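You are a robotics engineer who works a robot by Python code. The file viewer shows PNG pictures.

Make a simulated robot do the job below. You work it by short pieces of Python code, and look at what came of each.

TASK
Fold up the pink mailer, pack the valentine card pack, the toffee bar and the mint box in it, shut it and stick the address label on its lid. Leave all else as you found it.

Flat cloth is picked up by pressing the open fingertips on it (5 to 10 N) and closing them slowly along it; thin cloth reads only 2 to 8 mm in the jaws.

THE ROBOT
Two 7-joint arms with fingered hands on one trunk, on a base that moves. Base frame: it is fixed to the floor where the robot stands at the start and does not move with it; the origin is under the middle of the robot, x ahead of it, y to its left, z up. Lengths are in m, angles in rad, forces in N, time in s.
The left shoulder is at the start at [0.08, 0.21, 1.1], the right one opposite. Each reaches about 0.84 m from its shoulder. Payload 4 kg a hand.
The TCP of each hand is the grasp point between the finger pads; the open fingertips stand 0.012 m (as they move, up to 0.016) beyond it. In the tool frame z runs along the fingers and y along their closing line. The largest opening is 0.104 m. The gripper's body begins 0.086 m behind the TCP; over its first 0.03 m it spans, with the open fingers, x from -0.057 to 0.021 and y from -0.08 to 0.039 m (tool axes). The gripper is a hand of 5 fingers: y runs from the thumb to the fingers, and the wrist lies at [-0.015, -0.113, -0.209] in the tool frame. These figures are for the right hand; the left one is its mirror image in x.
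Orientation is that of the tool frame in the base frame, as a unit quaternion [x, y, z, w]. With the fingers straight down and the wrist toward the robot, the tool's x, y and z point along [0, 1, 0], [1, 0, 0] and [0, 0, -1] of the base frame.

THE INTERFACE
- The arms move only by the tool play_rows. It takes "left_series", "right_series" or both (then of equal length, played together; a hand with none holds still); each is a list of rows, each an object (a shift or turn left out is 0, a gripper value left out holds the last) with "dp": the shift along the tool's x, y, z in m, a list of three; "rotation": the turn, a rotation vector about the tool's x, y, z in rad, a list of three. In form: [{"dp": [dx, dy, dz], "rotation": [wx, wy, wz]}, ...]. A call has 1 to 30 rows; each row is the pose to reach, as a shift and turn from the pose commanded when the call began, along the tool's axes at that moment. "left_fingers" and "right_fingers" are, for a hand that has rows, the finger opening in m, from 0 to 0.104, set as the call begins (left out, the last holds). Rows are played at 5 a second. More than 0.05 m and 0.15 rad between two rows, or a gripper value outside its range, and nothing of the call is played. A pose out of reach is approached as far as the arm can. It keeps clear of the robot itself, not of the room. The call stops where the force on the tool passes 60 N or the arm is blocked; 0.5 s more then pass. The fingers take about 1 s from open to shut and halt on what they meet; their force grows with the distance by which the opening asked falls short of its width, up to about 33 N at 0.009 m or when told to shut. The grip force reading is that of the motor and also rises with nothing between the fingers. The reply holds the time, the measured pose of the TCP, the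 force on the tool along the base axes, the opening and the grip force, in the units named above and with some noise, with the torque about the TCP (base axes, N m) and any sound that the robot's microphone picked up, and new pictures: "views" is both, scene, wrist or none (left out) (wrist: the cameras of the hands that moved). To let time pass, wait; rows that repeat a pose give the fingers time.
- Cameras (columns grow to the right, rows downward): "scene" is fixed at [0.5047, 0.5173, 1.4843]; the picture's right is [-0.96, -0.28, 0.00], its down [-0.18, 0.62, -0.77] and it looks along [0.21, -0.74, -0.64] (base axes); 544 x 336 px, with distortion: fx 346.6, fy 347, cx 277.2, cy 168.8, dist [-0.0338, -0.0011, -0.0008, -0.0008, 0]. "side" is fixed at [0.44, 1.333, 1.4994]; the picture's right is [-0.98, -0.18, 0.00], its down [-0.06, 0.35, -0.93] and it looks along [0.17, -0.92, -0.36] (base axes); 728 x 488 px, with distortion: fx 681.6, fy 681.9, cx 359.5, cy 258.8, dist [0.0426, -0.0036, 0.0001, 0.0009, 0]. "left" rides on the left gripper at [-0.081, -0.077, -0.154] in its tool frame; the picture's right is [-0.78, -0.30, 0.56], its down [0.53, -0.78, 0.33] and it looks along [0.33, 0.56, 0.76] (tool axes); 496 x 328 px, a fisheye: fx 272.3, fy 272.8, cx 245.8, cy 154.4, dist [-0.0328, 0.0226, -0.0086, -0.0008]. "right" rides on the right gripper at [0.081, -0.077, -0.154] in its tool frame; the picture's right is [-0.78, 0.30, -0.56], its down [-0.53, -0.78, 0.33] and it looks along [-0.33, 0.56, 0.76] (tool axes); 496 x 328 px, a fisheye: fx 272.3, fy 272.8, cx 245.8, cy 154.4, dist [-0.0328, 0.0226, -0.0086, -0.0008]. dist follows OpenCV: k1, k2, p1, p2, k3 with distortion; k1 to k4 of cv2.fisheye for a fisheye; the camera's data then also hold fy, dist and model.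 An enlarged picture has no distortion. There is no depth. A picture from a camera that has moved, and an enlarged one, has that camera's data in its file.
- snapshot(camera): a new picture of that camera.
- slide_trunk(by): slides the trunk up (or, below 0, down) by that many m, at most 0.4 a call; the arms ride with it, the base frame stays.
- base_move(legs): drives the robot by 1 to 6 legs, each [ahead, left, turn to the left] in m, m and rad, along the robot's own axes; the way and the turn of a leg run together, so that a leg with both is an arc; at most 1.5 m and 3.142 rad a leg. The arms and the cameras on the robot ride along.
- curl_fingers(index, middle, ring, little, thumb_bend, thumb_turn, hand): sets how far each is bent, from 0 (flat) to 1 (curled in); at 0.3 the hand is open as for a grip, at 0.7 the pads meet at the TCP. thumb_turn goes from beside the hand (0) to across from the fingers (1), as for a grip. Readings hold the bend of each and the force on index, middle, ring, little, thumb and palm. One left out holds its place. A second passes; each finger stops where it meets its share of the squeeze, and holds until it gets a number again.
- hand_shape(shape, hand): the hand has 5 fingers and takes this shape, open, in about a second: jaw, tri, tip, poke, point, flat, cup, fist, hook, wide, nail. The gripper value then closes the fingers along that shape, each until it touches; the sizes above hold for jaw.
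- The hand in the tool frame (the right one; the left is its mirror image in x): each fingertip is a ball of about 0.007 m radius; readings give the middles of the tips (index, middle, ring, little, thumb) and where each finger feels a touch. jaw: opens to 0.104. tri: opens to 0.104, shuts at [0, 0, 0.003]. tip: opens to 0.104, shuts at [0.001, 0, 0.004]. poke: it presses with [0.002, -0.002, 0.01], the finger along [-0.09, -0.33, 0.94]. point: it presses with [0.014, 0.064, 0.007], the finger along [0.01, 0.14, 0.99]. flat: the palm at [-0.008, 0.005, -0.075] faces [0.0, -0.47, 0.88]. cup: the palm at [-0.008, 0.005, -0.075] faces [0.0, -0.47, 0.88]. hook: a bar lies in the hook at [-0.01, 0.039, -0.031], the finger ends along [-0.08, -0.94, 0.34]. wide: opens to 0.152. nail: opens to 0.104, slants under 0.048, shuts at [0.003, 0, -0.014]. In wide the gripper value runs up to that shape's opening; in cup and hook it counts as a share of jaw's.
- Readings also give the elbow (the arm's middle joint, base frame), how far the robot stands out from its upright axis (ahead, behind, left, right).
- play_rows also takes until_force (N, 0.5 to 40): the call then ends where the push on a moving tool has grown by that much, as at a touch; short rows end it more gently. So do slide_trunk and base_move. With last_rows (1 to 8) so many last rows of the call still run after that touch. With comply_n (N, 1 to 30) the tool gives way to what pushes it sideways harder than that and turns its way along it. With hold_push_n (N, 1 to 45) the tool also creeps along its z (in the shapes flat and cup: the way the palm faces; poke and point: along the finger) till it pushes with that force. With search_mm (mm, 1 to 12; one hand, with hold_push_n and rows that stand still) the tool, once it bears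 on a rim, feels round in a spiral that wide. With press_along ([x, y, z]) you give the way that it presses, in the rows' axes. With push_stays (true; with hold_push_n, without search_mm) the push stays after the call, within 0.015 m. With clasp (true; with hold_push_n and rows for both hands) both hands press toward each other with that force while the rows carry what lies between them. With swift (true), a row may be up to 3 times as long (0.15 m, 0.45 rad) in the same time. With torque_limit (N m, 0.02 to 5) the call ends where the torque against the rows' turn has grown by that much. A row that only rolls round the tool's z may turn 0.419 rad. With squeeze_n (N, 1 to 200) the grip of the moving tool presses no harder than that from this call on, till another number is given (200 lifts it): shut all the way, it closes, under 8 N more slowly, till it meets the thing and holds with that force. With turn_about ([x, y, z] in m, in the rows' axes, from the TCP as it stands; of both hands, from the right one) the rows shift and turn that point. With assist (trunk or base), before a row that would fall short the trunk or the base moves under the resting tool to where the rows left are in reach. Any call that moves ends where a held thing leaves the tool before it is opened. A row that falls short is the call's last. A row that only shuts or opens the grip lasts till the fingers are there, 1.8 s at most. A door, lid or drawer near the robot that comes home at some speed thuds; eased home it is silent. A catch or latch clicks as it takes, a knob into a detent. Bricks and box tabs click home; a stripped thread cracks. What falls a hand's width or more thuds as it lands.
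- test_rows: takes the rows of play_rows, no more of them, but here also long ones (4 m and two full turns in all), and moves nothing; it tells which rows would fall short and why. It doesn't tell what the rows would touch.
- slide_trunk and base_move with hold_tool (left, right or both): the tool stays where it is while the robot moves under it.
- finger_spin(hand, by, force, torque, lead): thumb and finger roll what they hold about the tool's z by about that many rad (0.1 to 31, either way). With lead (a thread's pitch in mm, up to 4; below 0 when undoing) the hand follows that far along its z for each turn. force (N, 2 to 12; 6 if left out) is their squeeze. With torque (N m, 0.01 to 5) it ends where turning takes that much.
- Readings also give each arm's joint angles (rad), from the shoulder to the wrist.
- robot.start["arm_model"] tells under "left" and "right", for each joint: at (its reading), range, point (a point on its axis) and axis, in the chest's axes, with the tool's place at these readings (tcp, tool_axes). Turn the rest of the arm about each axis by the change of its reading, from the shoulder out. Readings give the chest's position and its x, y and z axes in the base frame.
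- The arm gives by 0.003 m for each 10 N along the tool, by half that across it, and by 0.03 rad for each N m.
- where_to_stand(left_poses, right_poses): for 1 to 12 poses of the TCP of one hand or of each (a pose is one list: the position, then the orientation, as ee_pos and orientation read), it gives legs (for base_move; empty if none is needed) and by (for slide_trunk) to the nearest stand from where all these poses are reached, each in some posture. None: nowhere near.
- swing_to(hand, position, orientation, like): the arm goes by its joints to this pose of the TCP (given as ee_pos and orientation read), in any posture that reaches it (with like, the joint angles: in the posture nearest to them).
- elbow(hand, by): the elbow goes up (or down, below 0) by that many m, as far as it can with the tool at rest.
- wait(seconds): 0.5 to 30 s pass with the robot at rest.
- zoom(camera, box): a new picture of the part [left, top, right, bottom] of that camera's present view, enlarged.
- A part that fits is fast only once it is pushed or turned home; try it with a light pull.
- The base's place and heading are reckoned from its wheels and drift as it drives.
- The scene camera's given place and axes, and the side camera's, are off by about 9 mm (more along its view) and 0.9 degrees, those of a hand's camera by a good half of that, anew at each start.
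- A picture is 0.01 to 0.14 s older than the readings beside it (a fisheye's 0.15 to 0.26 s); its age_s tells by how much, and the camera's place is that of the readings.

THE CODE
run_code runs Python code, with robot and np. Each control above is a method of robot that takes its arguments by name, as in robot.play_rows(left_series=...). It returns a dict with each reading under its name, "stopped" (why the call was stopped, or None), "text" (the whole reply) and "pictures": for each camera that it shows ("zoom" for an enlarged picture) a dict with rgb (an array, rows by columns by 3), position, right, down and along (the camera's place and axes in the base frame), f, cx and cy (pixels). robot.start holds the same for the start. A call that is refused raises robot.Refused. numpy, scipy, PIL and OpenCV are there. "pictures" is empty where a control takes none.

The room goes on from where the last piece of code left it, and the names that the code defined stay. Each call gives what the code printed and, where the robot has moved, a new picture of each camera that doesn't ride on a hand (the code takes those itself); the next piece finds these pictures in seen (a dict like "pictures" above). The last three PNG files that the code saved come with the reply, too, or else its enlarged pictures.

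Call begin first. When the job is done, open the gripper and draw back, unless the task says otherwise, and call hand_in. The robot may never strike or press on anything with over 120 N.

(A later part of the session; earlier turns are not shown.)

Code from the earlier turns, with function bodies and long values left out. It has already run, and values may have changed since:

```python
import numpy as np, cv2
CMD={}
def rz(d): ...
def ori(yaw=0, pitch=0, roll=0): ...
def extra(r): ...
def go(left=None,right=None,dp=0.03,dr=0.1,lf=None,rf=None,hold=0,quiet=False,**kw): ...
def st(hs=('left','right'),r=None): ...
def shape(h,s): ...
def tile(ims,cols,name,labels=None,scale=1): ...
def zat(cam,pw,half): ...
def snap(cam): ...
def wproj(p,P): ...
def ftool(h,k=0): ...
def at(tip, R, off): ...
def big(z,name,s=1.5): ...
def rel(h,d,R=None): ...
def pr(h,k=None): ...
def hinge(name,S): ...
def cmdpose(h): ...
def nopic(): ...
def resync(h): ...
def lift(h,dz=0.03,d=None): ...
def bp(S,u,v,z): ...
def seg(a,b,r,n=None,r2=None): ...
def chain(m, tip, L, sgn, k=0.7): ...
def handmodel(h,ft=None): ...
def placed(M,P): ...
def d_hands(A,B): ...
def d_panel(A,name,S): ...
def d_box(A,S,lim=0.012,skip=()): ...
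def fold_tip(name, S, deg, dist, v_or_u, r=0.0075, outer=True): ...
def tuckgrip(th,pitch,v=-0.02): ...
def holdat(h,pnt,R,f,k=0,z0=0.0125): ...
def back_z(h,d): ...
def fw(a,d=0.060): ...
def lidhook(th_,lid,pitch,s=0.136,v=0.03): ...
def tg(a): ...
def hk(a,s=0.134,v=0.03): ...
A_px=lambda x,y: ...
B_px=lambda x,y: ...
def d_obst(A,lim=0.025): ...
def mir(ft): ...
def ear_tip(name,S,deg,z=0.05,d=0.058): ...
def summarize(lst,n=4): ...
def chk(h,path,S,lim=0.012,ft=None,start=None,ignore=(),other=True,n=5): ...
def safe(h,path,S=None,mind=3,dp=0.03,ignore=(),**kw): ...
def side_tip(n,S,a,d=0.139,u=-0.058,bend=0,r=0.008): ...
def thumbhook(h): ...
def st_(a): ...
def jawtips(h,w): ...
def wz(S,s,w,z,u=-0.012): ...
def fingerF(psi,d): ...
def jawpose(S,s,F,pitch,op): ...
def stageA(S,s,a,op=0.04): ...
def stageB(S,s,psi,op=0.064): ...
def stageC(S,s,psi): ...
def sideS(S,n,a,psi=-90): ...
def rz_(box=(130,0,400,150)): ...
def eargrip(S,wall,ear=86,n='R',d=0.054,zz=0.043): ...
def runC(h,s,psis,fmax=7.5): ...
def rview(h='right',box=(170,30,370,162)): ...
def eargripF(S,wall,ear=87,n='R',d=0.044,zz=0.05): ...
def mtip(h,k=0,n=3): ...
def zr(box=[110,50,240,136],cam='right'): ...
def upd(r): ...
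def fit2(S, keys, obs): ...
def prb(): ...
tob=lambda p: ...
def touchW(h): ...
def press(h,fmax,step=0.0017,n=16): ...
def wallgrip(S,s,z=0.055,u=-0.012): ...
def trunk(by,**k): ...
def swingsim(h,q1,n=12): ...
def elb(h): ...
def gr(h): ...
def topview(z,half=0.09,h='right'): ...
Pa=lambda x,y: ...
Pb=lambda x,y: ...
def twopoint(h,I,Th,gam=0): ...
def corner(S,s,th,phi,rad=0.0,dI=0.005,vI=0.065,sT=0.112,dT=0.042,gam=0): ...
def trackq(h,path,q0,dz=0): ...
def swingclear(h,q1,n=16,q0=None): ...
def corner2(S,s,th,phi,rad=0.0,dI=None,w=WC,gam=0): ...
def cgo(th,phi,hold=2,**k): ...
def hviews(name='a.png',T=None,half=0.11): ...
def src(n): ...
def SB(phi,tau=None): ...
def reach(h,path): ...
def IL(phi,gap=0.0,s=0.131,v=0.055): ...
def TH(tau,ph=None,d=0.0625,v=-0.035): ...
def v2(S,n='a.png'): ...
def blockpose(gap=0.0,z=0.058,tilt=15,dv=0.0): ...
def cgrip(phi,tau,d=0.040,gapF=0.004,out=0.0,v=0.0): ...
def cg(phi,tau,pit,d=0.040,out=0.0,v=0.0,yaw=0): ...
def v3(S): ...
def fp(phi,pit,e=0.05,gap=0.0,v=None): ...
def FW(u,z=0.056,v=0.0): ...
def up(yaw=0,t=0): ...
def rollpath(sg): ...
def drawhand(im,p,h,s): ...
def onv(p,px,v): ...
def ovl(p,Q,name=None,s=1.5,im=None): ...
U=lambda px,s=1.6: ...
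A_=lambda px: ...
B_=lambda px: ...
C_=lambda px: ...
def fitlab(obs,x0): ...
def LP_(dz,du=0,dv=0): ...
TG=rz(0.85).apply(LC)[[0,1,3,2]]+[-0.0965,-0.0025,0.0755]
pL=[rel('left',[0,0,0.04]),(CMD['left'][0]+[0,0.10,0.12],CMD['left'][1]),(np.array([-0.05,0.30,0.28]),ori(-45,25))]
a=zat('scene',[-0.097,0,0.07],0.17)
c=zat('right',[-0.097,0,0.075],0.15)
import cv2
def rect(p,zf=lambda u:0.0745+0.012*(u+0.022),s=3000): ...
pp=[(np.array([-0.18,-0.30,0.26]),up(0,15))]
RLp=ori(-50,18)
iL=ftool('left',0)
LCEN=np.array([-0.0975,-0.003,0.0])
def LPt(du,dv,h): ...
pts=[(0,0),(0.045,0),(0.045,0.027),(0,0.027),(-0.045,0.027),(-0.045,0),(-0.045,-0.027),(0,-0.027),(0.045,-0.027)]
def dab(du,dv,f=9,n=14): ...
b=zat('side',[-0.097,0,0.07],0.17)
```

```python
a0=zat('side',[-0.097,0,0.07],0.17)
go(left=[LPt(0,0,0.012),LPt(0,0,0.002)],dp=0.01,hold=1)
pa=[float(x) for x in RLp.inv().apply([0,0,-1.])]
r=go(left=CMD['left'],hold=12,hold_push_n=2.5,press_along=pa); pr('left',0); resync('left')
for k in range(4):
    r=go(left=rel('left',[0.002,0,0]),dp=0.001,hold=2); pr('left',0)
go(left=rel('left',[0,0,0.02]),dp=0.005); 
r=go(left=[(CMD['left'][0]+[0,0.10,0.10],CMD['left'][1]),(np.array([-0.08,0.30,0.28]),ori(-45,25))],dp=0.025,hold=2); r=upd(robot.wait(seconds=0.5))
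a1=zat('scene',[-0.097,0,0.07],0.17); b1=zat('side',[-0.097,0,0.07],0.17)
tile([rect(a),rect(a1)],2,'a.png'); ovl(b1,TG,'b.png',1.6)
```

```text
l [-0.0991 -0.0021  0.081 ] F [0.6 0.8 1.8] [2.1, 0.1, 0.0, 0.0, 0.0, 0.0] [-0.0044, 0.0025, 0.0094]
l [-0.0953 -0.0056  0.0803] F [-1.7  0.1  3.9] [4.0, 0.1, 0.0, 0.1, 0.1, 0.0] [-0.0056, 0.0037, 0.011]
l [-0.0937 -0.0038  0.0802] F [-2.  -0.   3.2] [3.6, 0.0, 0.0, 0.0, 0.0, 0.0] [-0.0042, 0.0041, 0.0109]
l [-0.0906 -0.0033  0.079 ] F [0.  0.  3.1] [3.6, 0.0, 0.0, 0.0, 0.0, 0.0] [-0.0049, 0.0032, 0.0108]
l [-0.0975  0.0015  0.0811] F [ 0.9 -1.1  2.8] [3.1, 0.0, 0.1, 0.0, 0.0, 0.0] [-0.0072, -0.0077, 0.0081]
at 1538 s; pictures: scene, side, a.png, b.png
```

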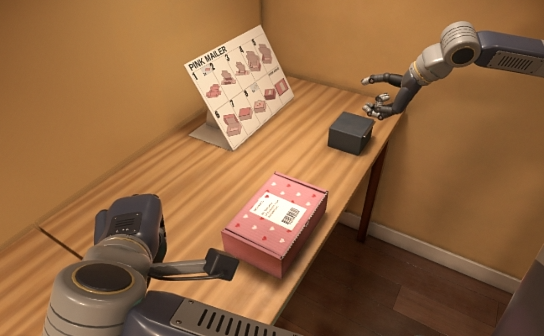

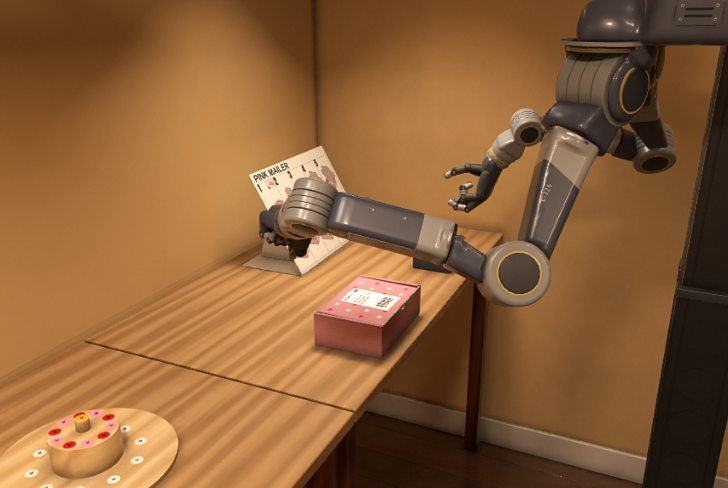

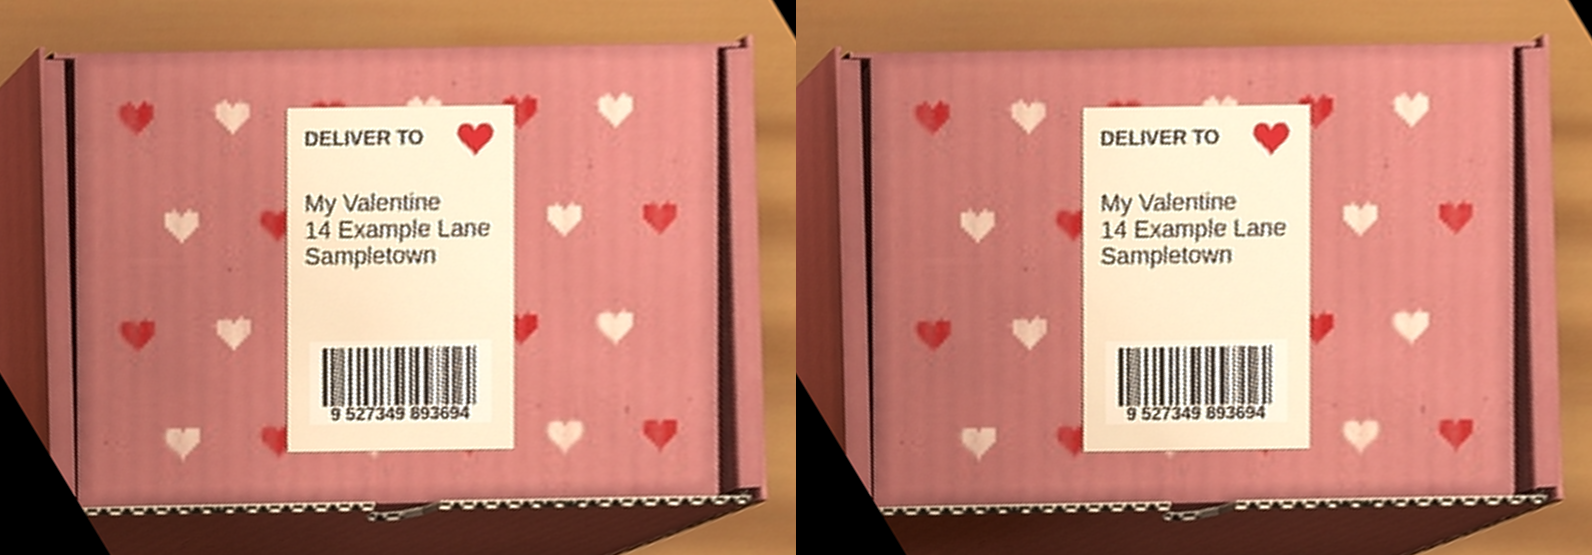

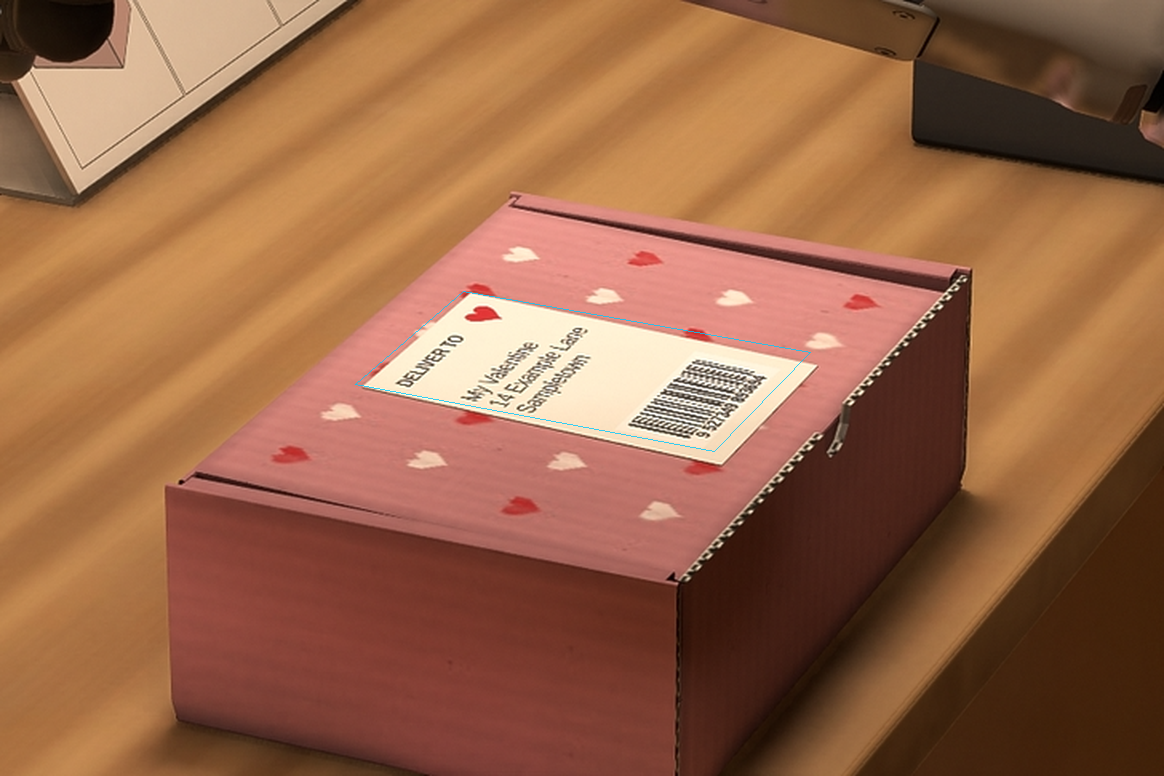

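```python
RLp=ori(-50,36); pa=[float(x) for x in RLp.inv().apply([0,0,-1.])]
pp=[LPt(-0.015,0.08,0.09),LPt(-0.015,0,0.02),LPt(-0.015,0,0.002)]
print(reach('left',pp+[LPt(0.02,0,0)]),chk('left',pp,SB(90.5),lim=0.02))
go(left=pp[:2],dp=0.025,hold=1); go(left=pp[2],dp=0.008,hold=1)
r=go(left=CMD['left'],hold=12,hold_push_n=3,press_along=pa); pr('left',0); resync('left')
for k in range(4):
    r=go(left=rel('left',[0.004,0,0]),dp=0.001,hold=0,hold_push_n=3,press_along=pa); pr('left',0); resync('left')
go(left=rel('left',[0,0,0.02]),dp=0.005)
r=go(left=[(CMD['left'][0]+[0,0.10,0.10],CMD['left'][1]),(np.array([-0.08,0.30,0.28]),ori(-45,25))],dp=0.025,hold=2); r=upd(robot.wait(seconds=0.5))
a2=zat('scene',[-0.097,0,0.07],0.17); b1=zat('side',[-0.097,0,0.07],0.17)
tile([rect(a1),rect(a2)],2,'a.png'); ovl(b1,TG,'b.png',1.6)
```

```text
ok [(0, 'index', 'lid'), (10, 'thumb', 'lid'), (12, 'thumb', 'tuck'), (14, 'thumb', 'front')]
l [-0.1126 -0.0027  0.077 ] F [-1.3 -0.3  2.9] [2.6, 0.0, 0.0, 0.0, 0.0, 0.0] [-0.0024, -0.0025, 0.0087]
l [-0.1101 -0.0029  0.0776] F [-2.7 -0.4  4.9] [4.7, 0.1, 0.1, 0.0, 0.0, 0.0] [-0.0019, -0.0041, 0.0071]
l [-0.1023 -0.0051  0.0781] F [-1.5  0.1  1.2] [1.7, 0.0, 0.0, 0.0, 0.0, 0.0] [-0.0022, -0.0017, 0.0082]
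l [-0.1009 -0.0041  0.0779] F [-0.9 -0.   2.2] [2.6, 0.1, 0.0, 0.0, 0.0, 0.0] [-0.0026, -0.0011, 0.0081]
l [-0.0967 -0.0034  0.0783] F [-0.7 -0.5  3.9] [4.2, 0.1, 0.0, 0.1, 0.0, 0.0] [-0.0022, -0.0028, 0.0068]
at 1556 s; pictures: scene, side, a.png, b.png
```

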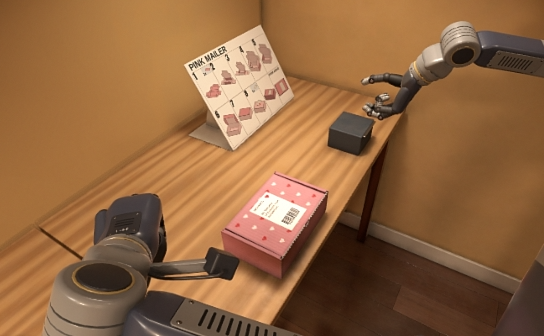

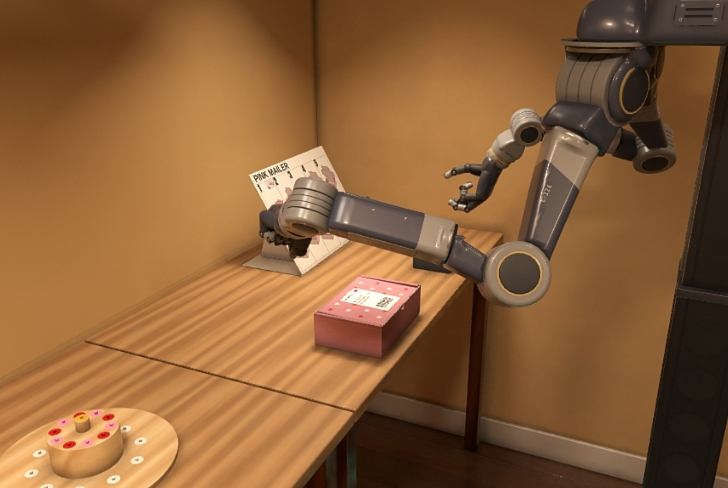

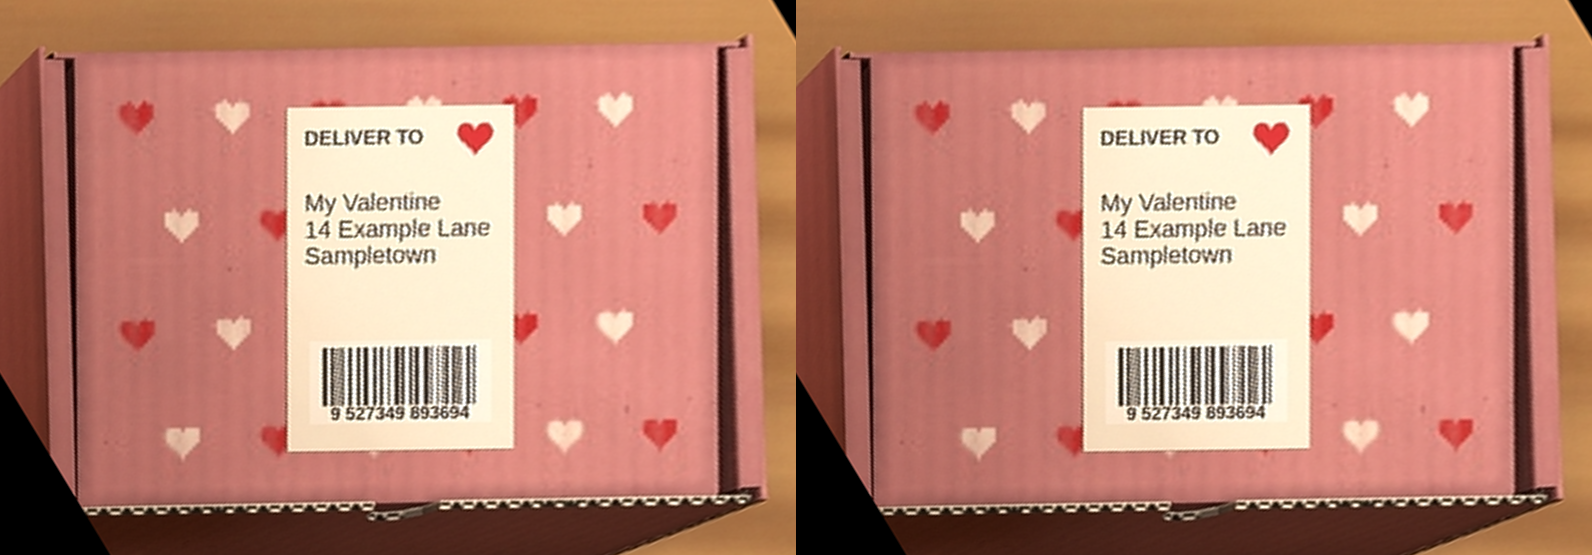

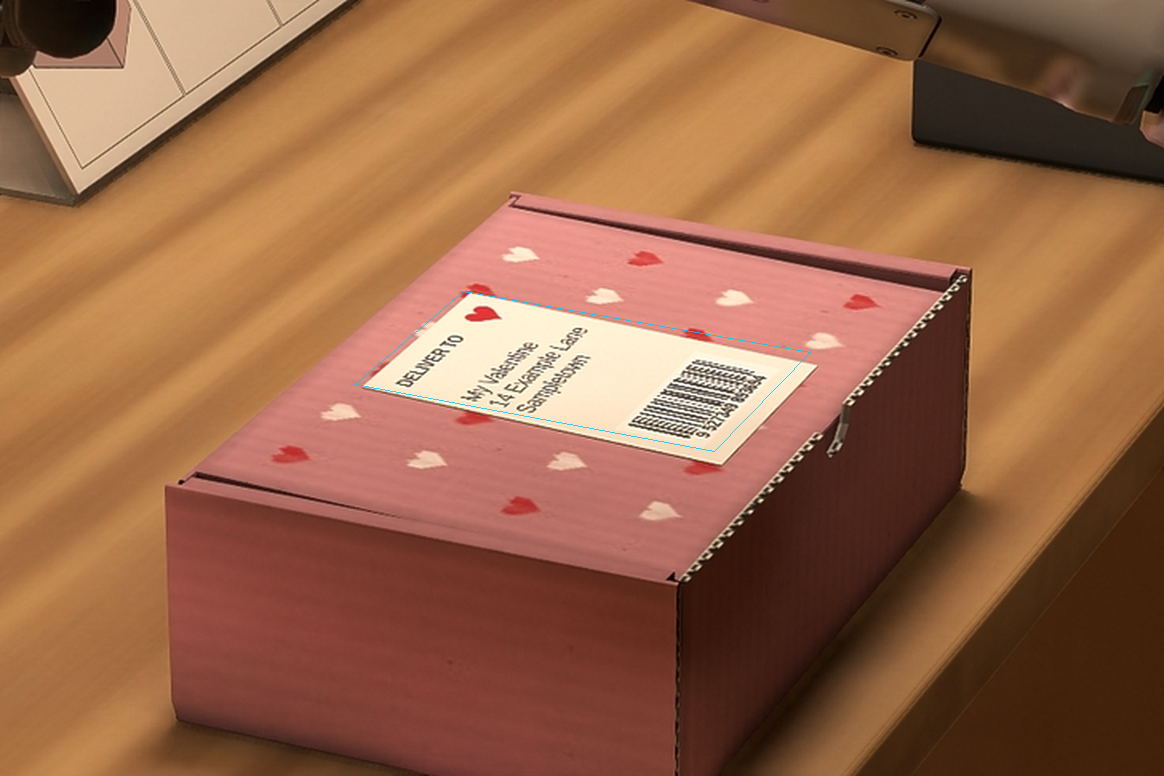

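```python
RLp=ori(-50,28); pa=[float(x) for x in RLp.inv().apply([0,0,-1.])]
pp=[LPt(-0.05,0.08,0.09),LPt(-0.05,0.03,0.02)]
print(reach('left',pp+[LPt(-0.05,-0.03,0),LPt(0.05,-0.03,0),LPt(0.05,0.03,0)]))
go(left=pp,dp=0.025,hold=1)
for dv in (0.030,0.015,0,-0.015,-0.030):
    go(left=[LPt(-0.049,dv,0.012)],dp=0.02); go(left=LPt(-0.049,dv,0.0),dp=0.008,hold=1)
    r=go(left=CMD['left'],hold=8,hold_push_n=5,press_along=pa); resync('left')
    r=go(left=rel('left',[0.098,0.0012,0.002]),dp=0.004,hold=1,hold_push_n=5,press_along=pa); pr('left',0); resync('left')
    go(left=rel('left',[0,0,0.015]),dp=0.008)
    if r['stopped']: break
r=go(left=[(CMD['left'][0]+[0,0.10,0.10],CMD['left'][1]),(np.array([-0.08,0.30,0.28]),ori(-45,25))],dp=0.025,hold=2); r=upd(robot.wait(seconds=0.5))
a3=zat('scene',[-0.097,0,0.07],0.17); b1=zat('side',[-0.097,0,0.07],0.17)
tile([rect(a2),rect(a3)],2,'a.png'); big(b1,'b.png',1.6)
```

```text
ok
l [-0.0478  0.0257  0.08  ] F [-1.  -1.6  6.3] [6.2, 0.0, 0.1, 0.1, 0.0, 0.1] [-0.004, 0.0041, 0.0109]
l [-0.0487  0.0111  0.0807] F [-0.7  0.4  4.9] [5.2, 0.0, 0.0, 0.0, 0.1, 0.1] [-0.0042, 0.0044, 0.0109]
l [-0.0478 -0.0039  0.0805] F [-3.3 -0.8  5.5] [5.7, 0.0, 0.0, 0.0, 0.1, 0.1] [-0.0035, 0.002, 0.01]
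l [-0.048  -0.0173  0.0801] F [-3.3  0.6  4.4] [5.1, 0.0, 0.1, 0.1, 0.0, 0.1] [-0.0039, 0.0006, 0.0098]
l [-0.0529 -0.0289  0.0798] F [-1.6 -0.9  6. ] [5.8, 0.1, 0.0, 0.0, 0.0, 0.0] [-0.0058, -0.004, 0.009]
at 1619 s; pictures: scene, side, a.png, b.png
```

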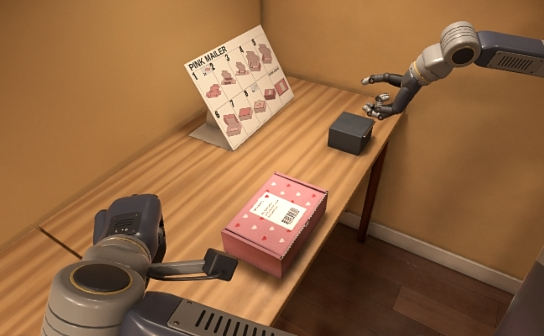

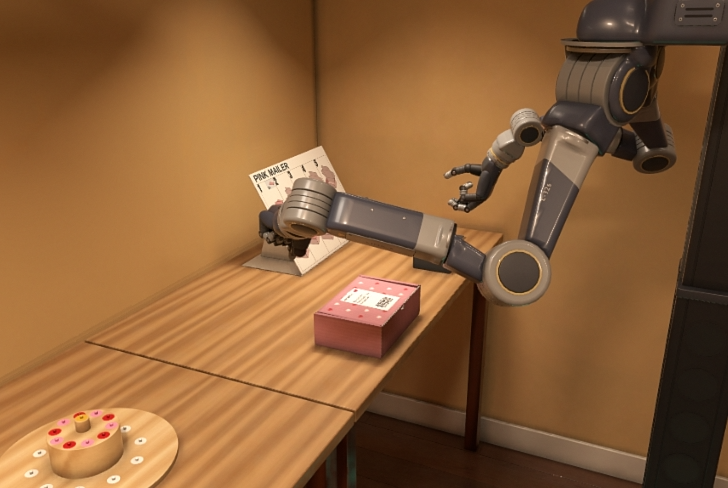

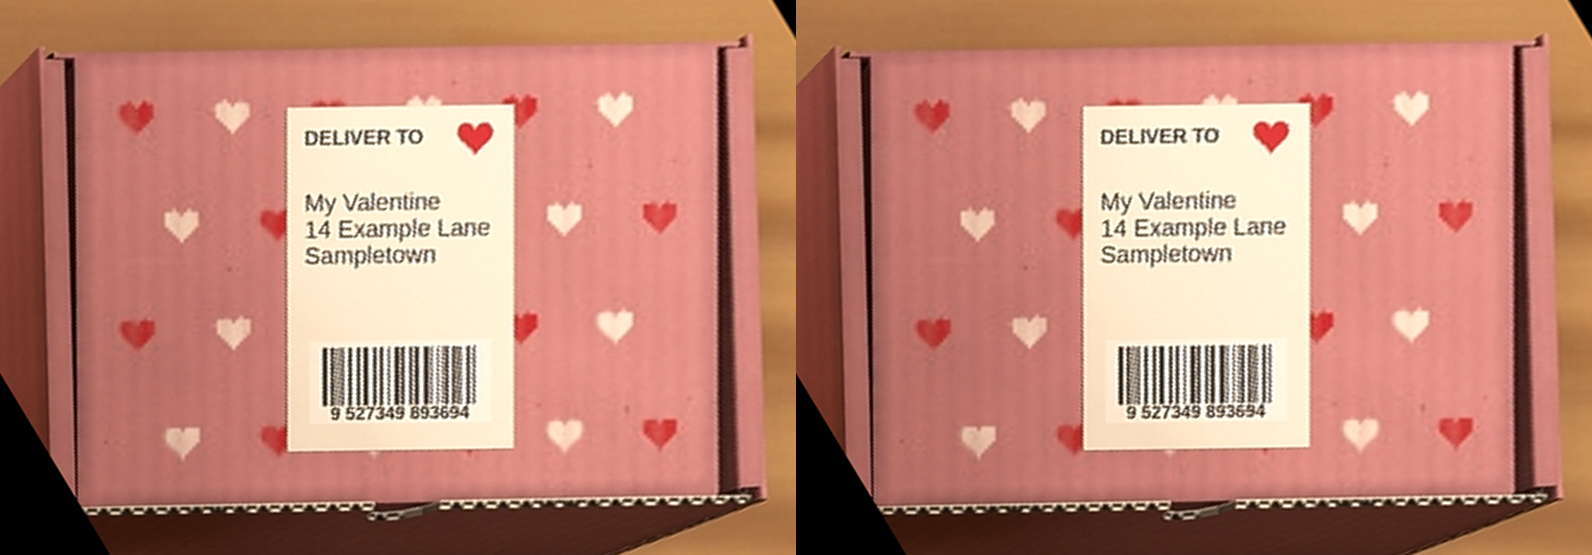

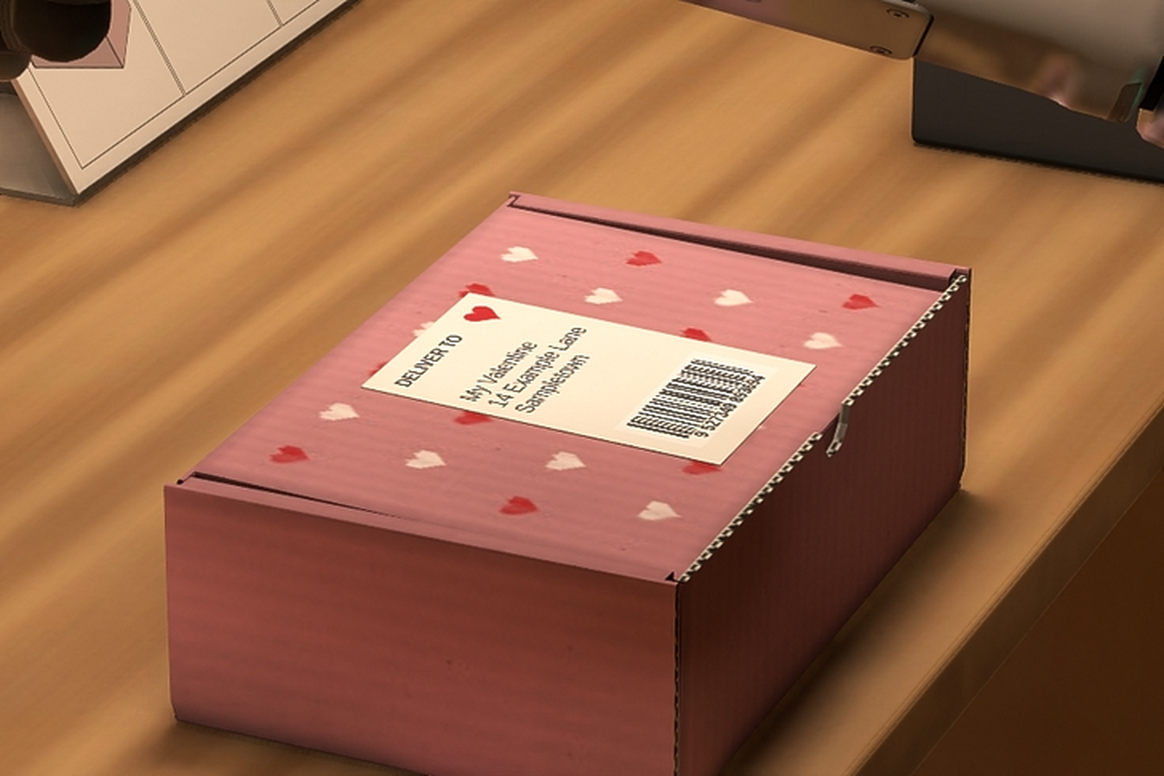

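```python
shape('left','jaw'); shape('right','jaw')
r=upd(robot.base_move(legs=[[-0.15,0,0]])); print(extra(r),r['stopped']); resync('left'); resync('right'); st()
r=upd(robot.wait(seconds=25))
p0=robot.start['pictures']
tile([p0['side']['rgb'],snap('side')['rgb'],p0['scene']['rgb'],snap('scene')['rgb']],2,'a.png')
big(zat('side',[-0.097,0,0.05],0.17),'b.png',1.6); big(zat('scene',[-0.097,0,0.05],0.19),'c.png',2)
```

```text
[] None
left t 1622.9 p [-0.2294  0.3017  0.2794] err [-0.1  1.3  0.9] rerr [0. 0. 0.] F [0.5 0.  0.5] w 0.0969 ff [0.0, 0.1, 0.0, 0.0, 0.1, 0.0] q [1.084, 0.679, -0.764, 1.304, 1.426, -1.295, -1.134]
right t 1622.9 p [-0.3295 -0.3014  0.2635] err [-0.3 -0.5  0.6] rerr [-0.     0.003  0.002] F [-0.1 -0.1 -0.1] w 0.1036 ff [0.1, 0.0, 0.0, 0.1, 0.1, 0.0] q [-1.408, -0.796, 1.192, 2.107, 0.417, -1.112, -2.621]
at 1650 s; pictures: scene, side, a.png, b.png, c.png
```

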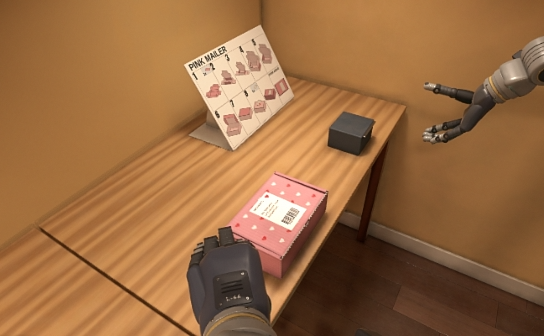

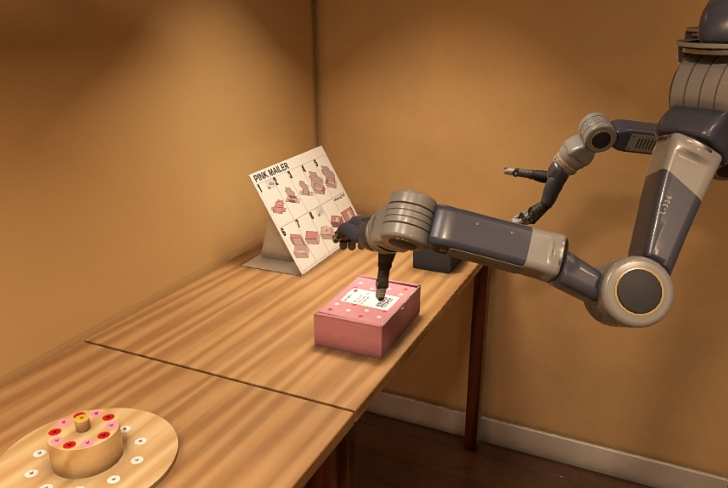

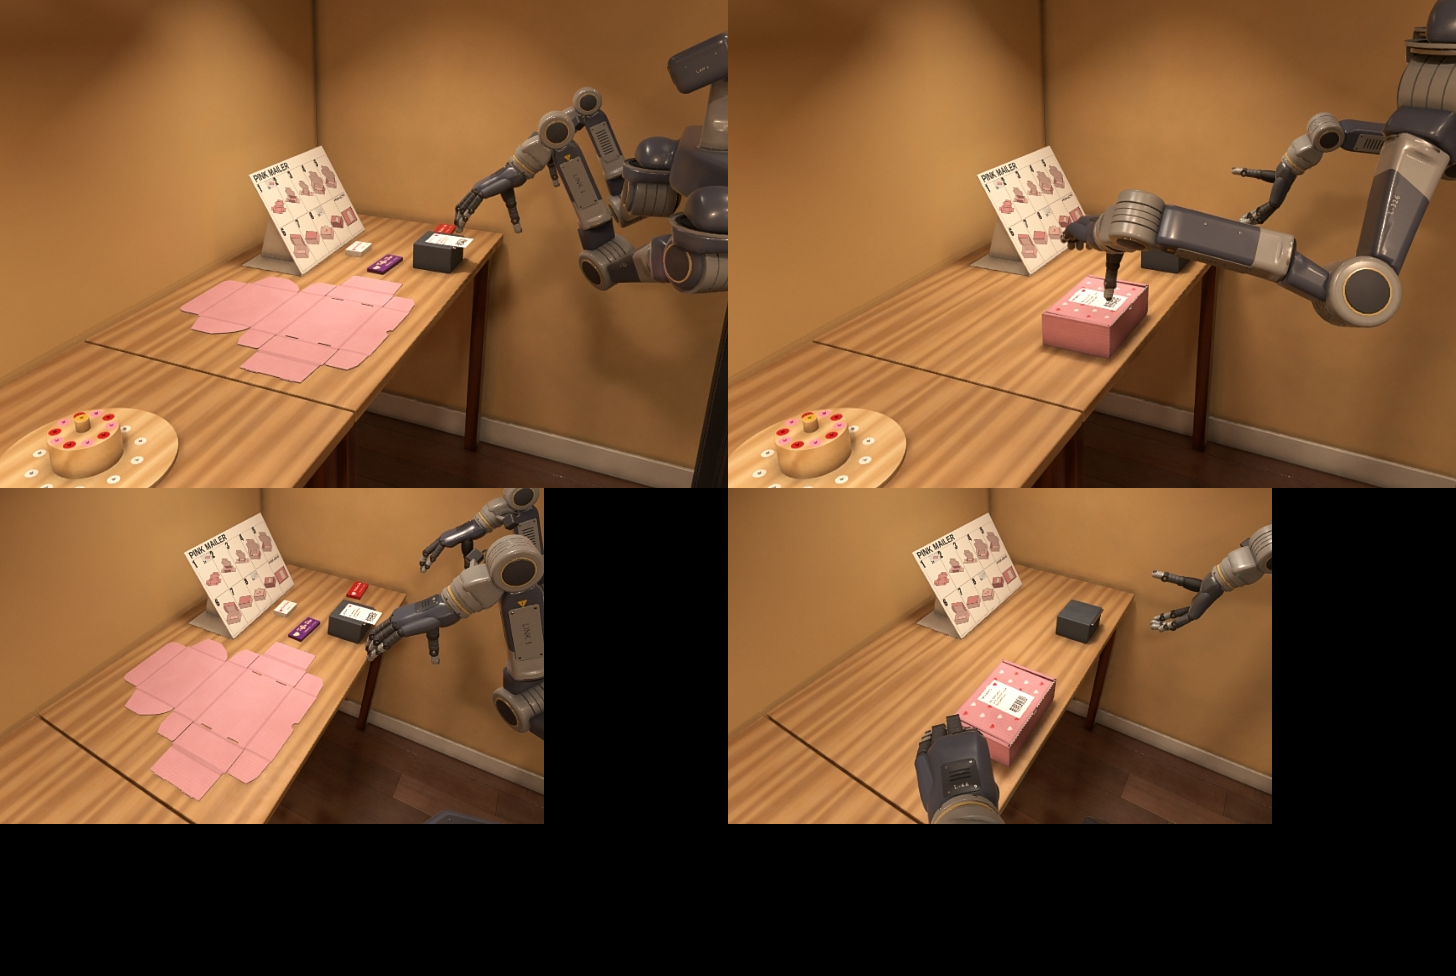

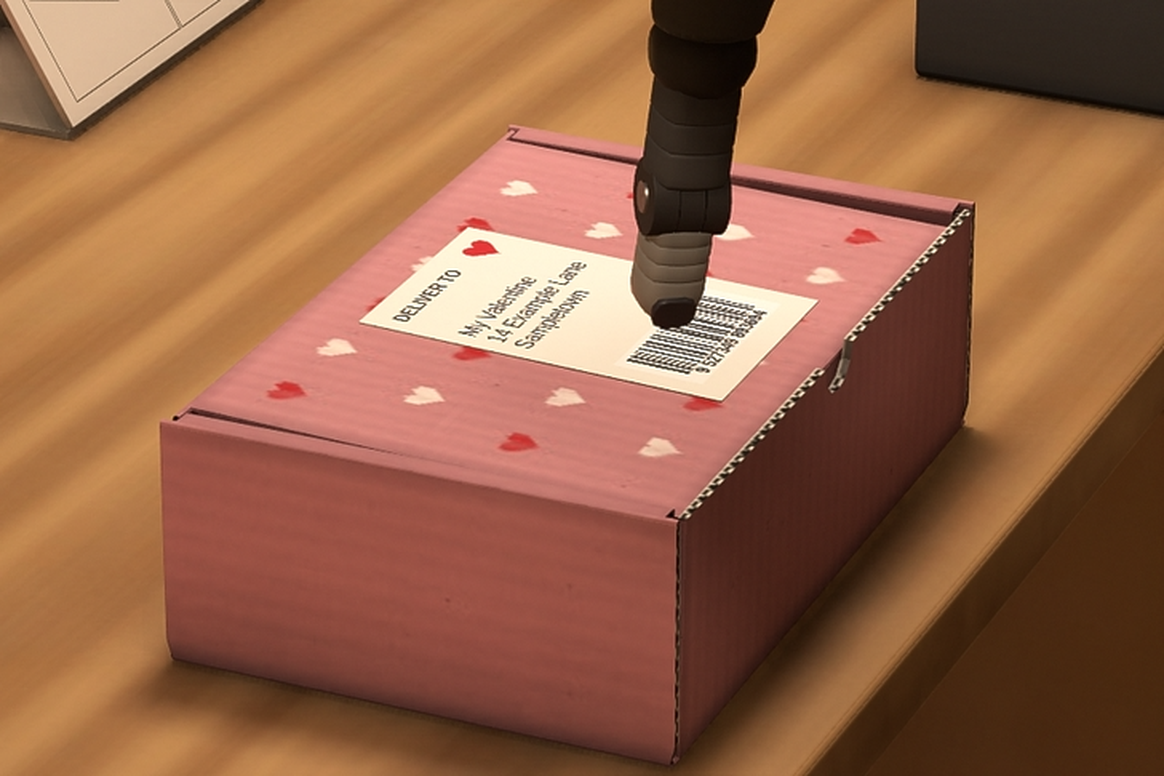

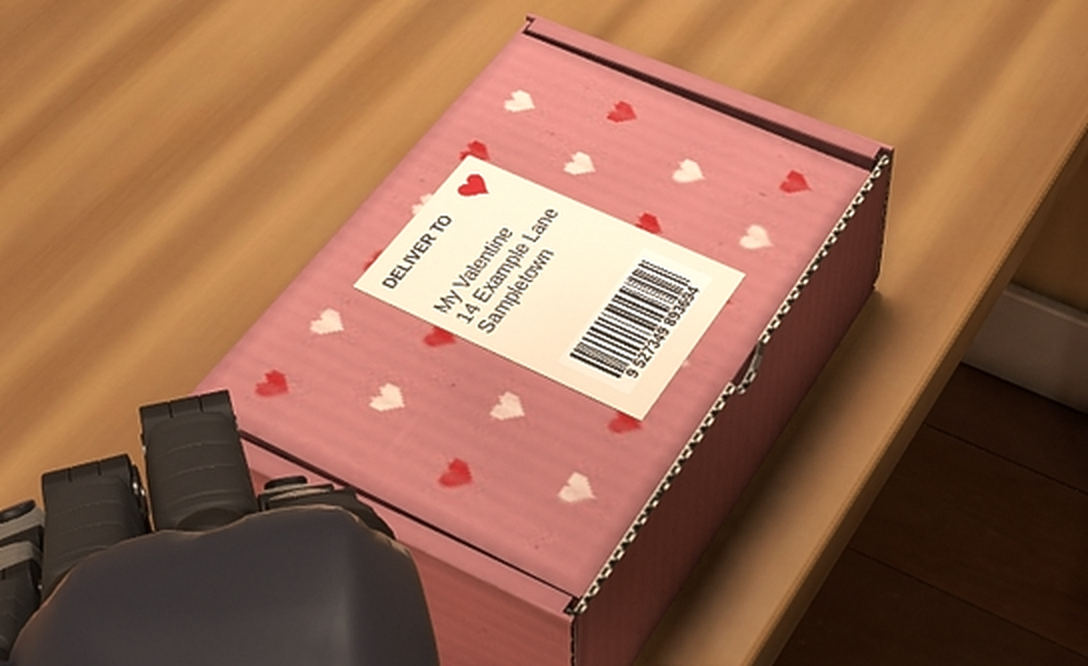

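Request:
hand_in()

```text
Handed in.
```

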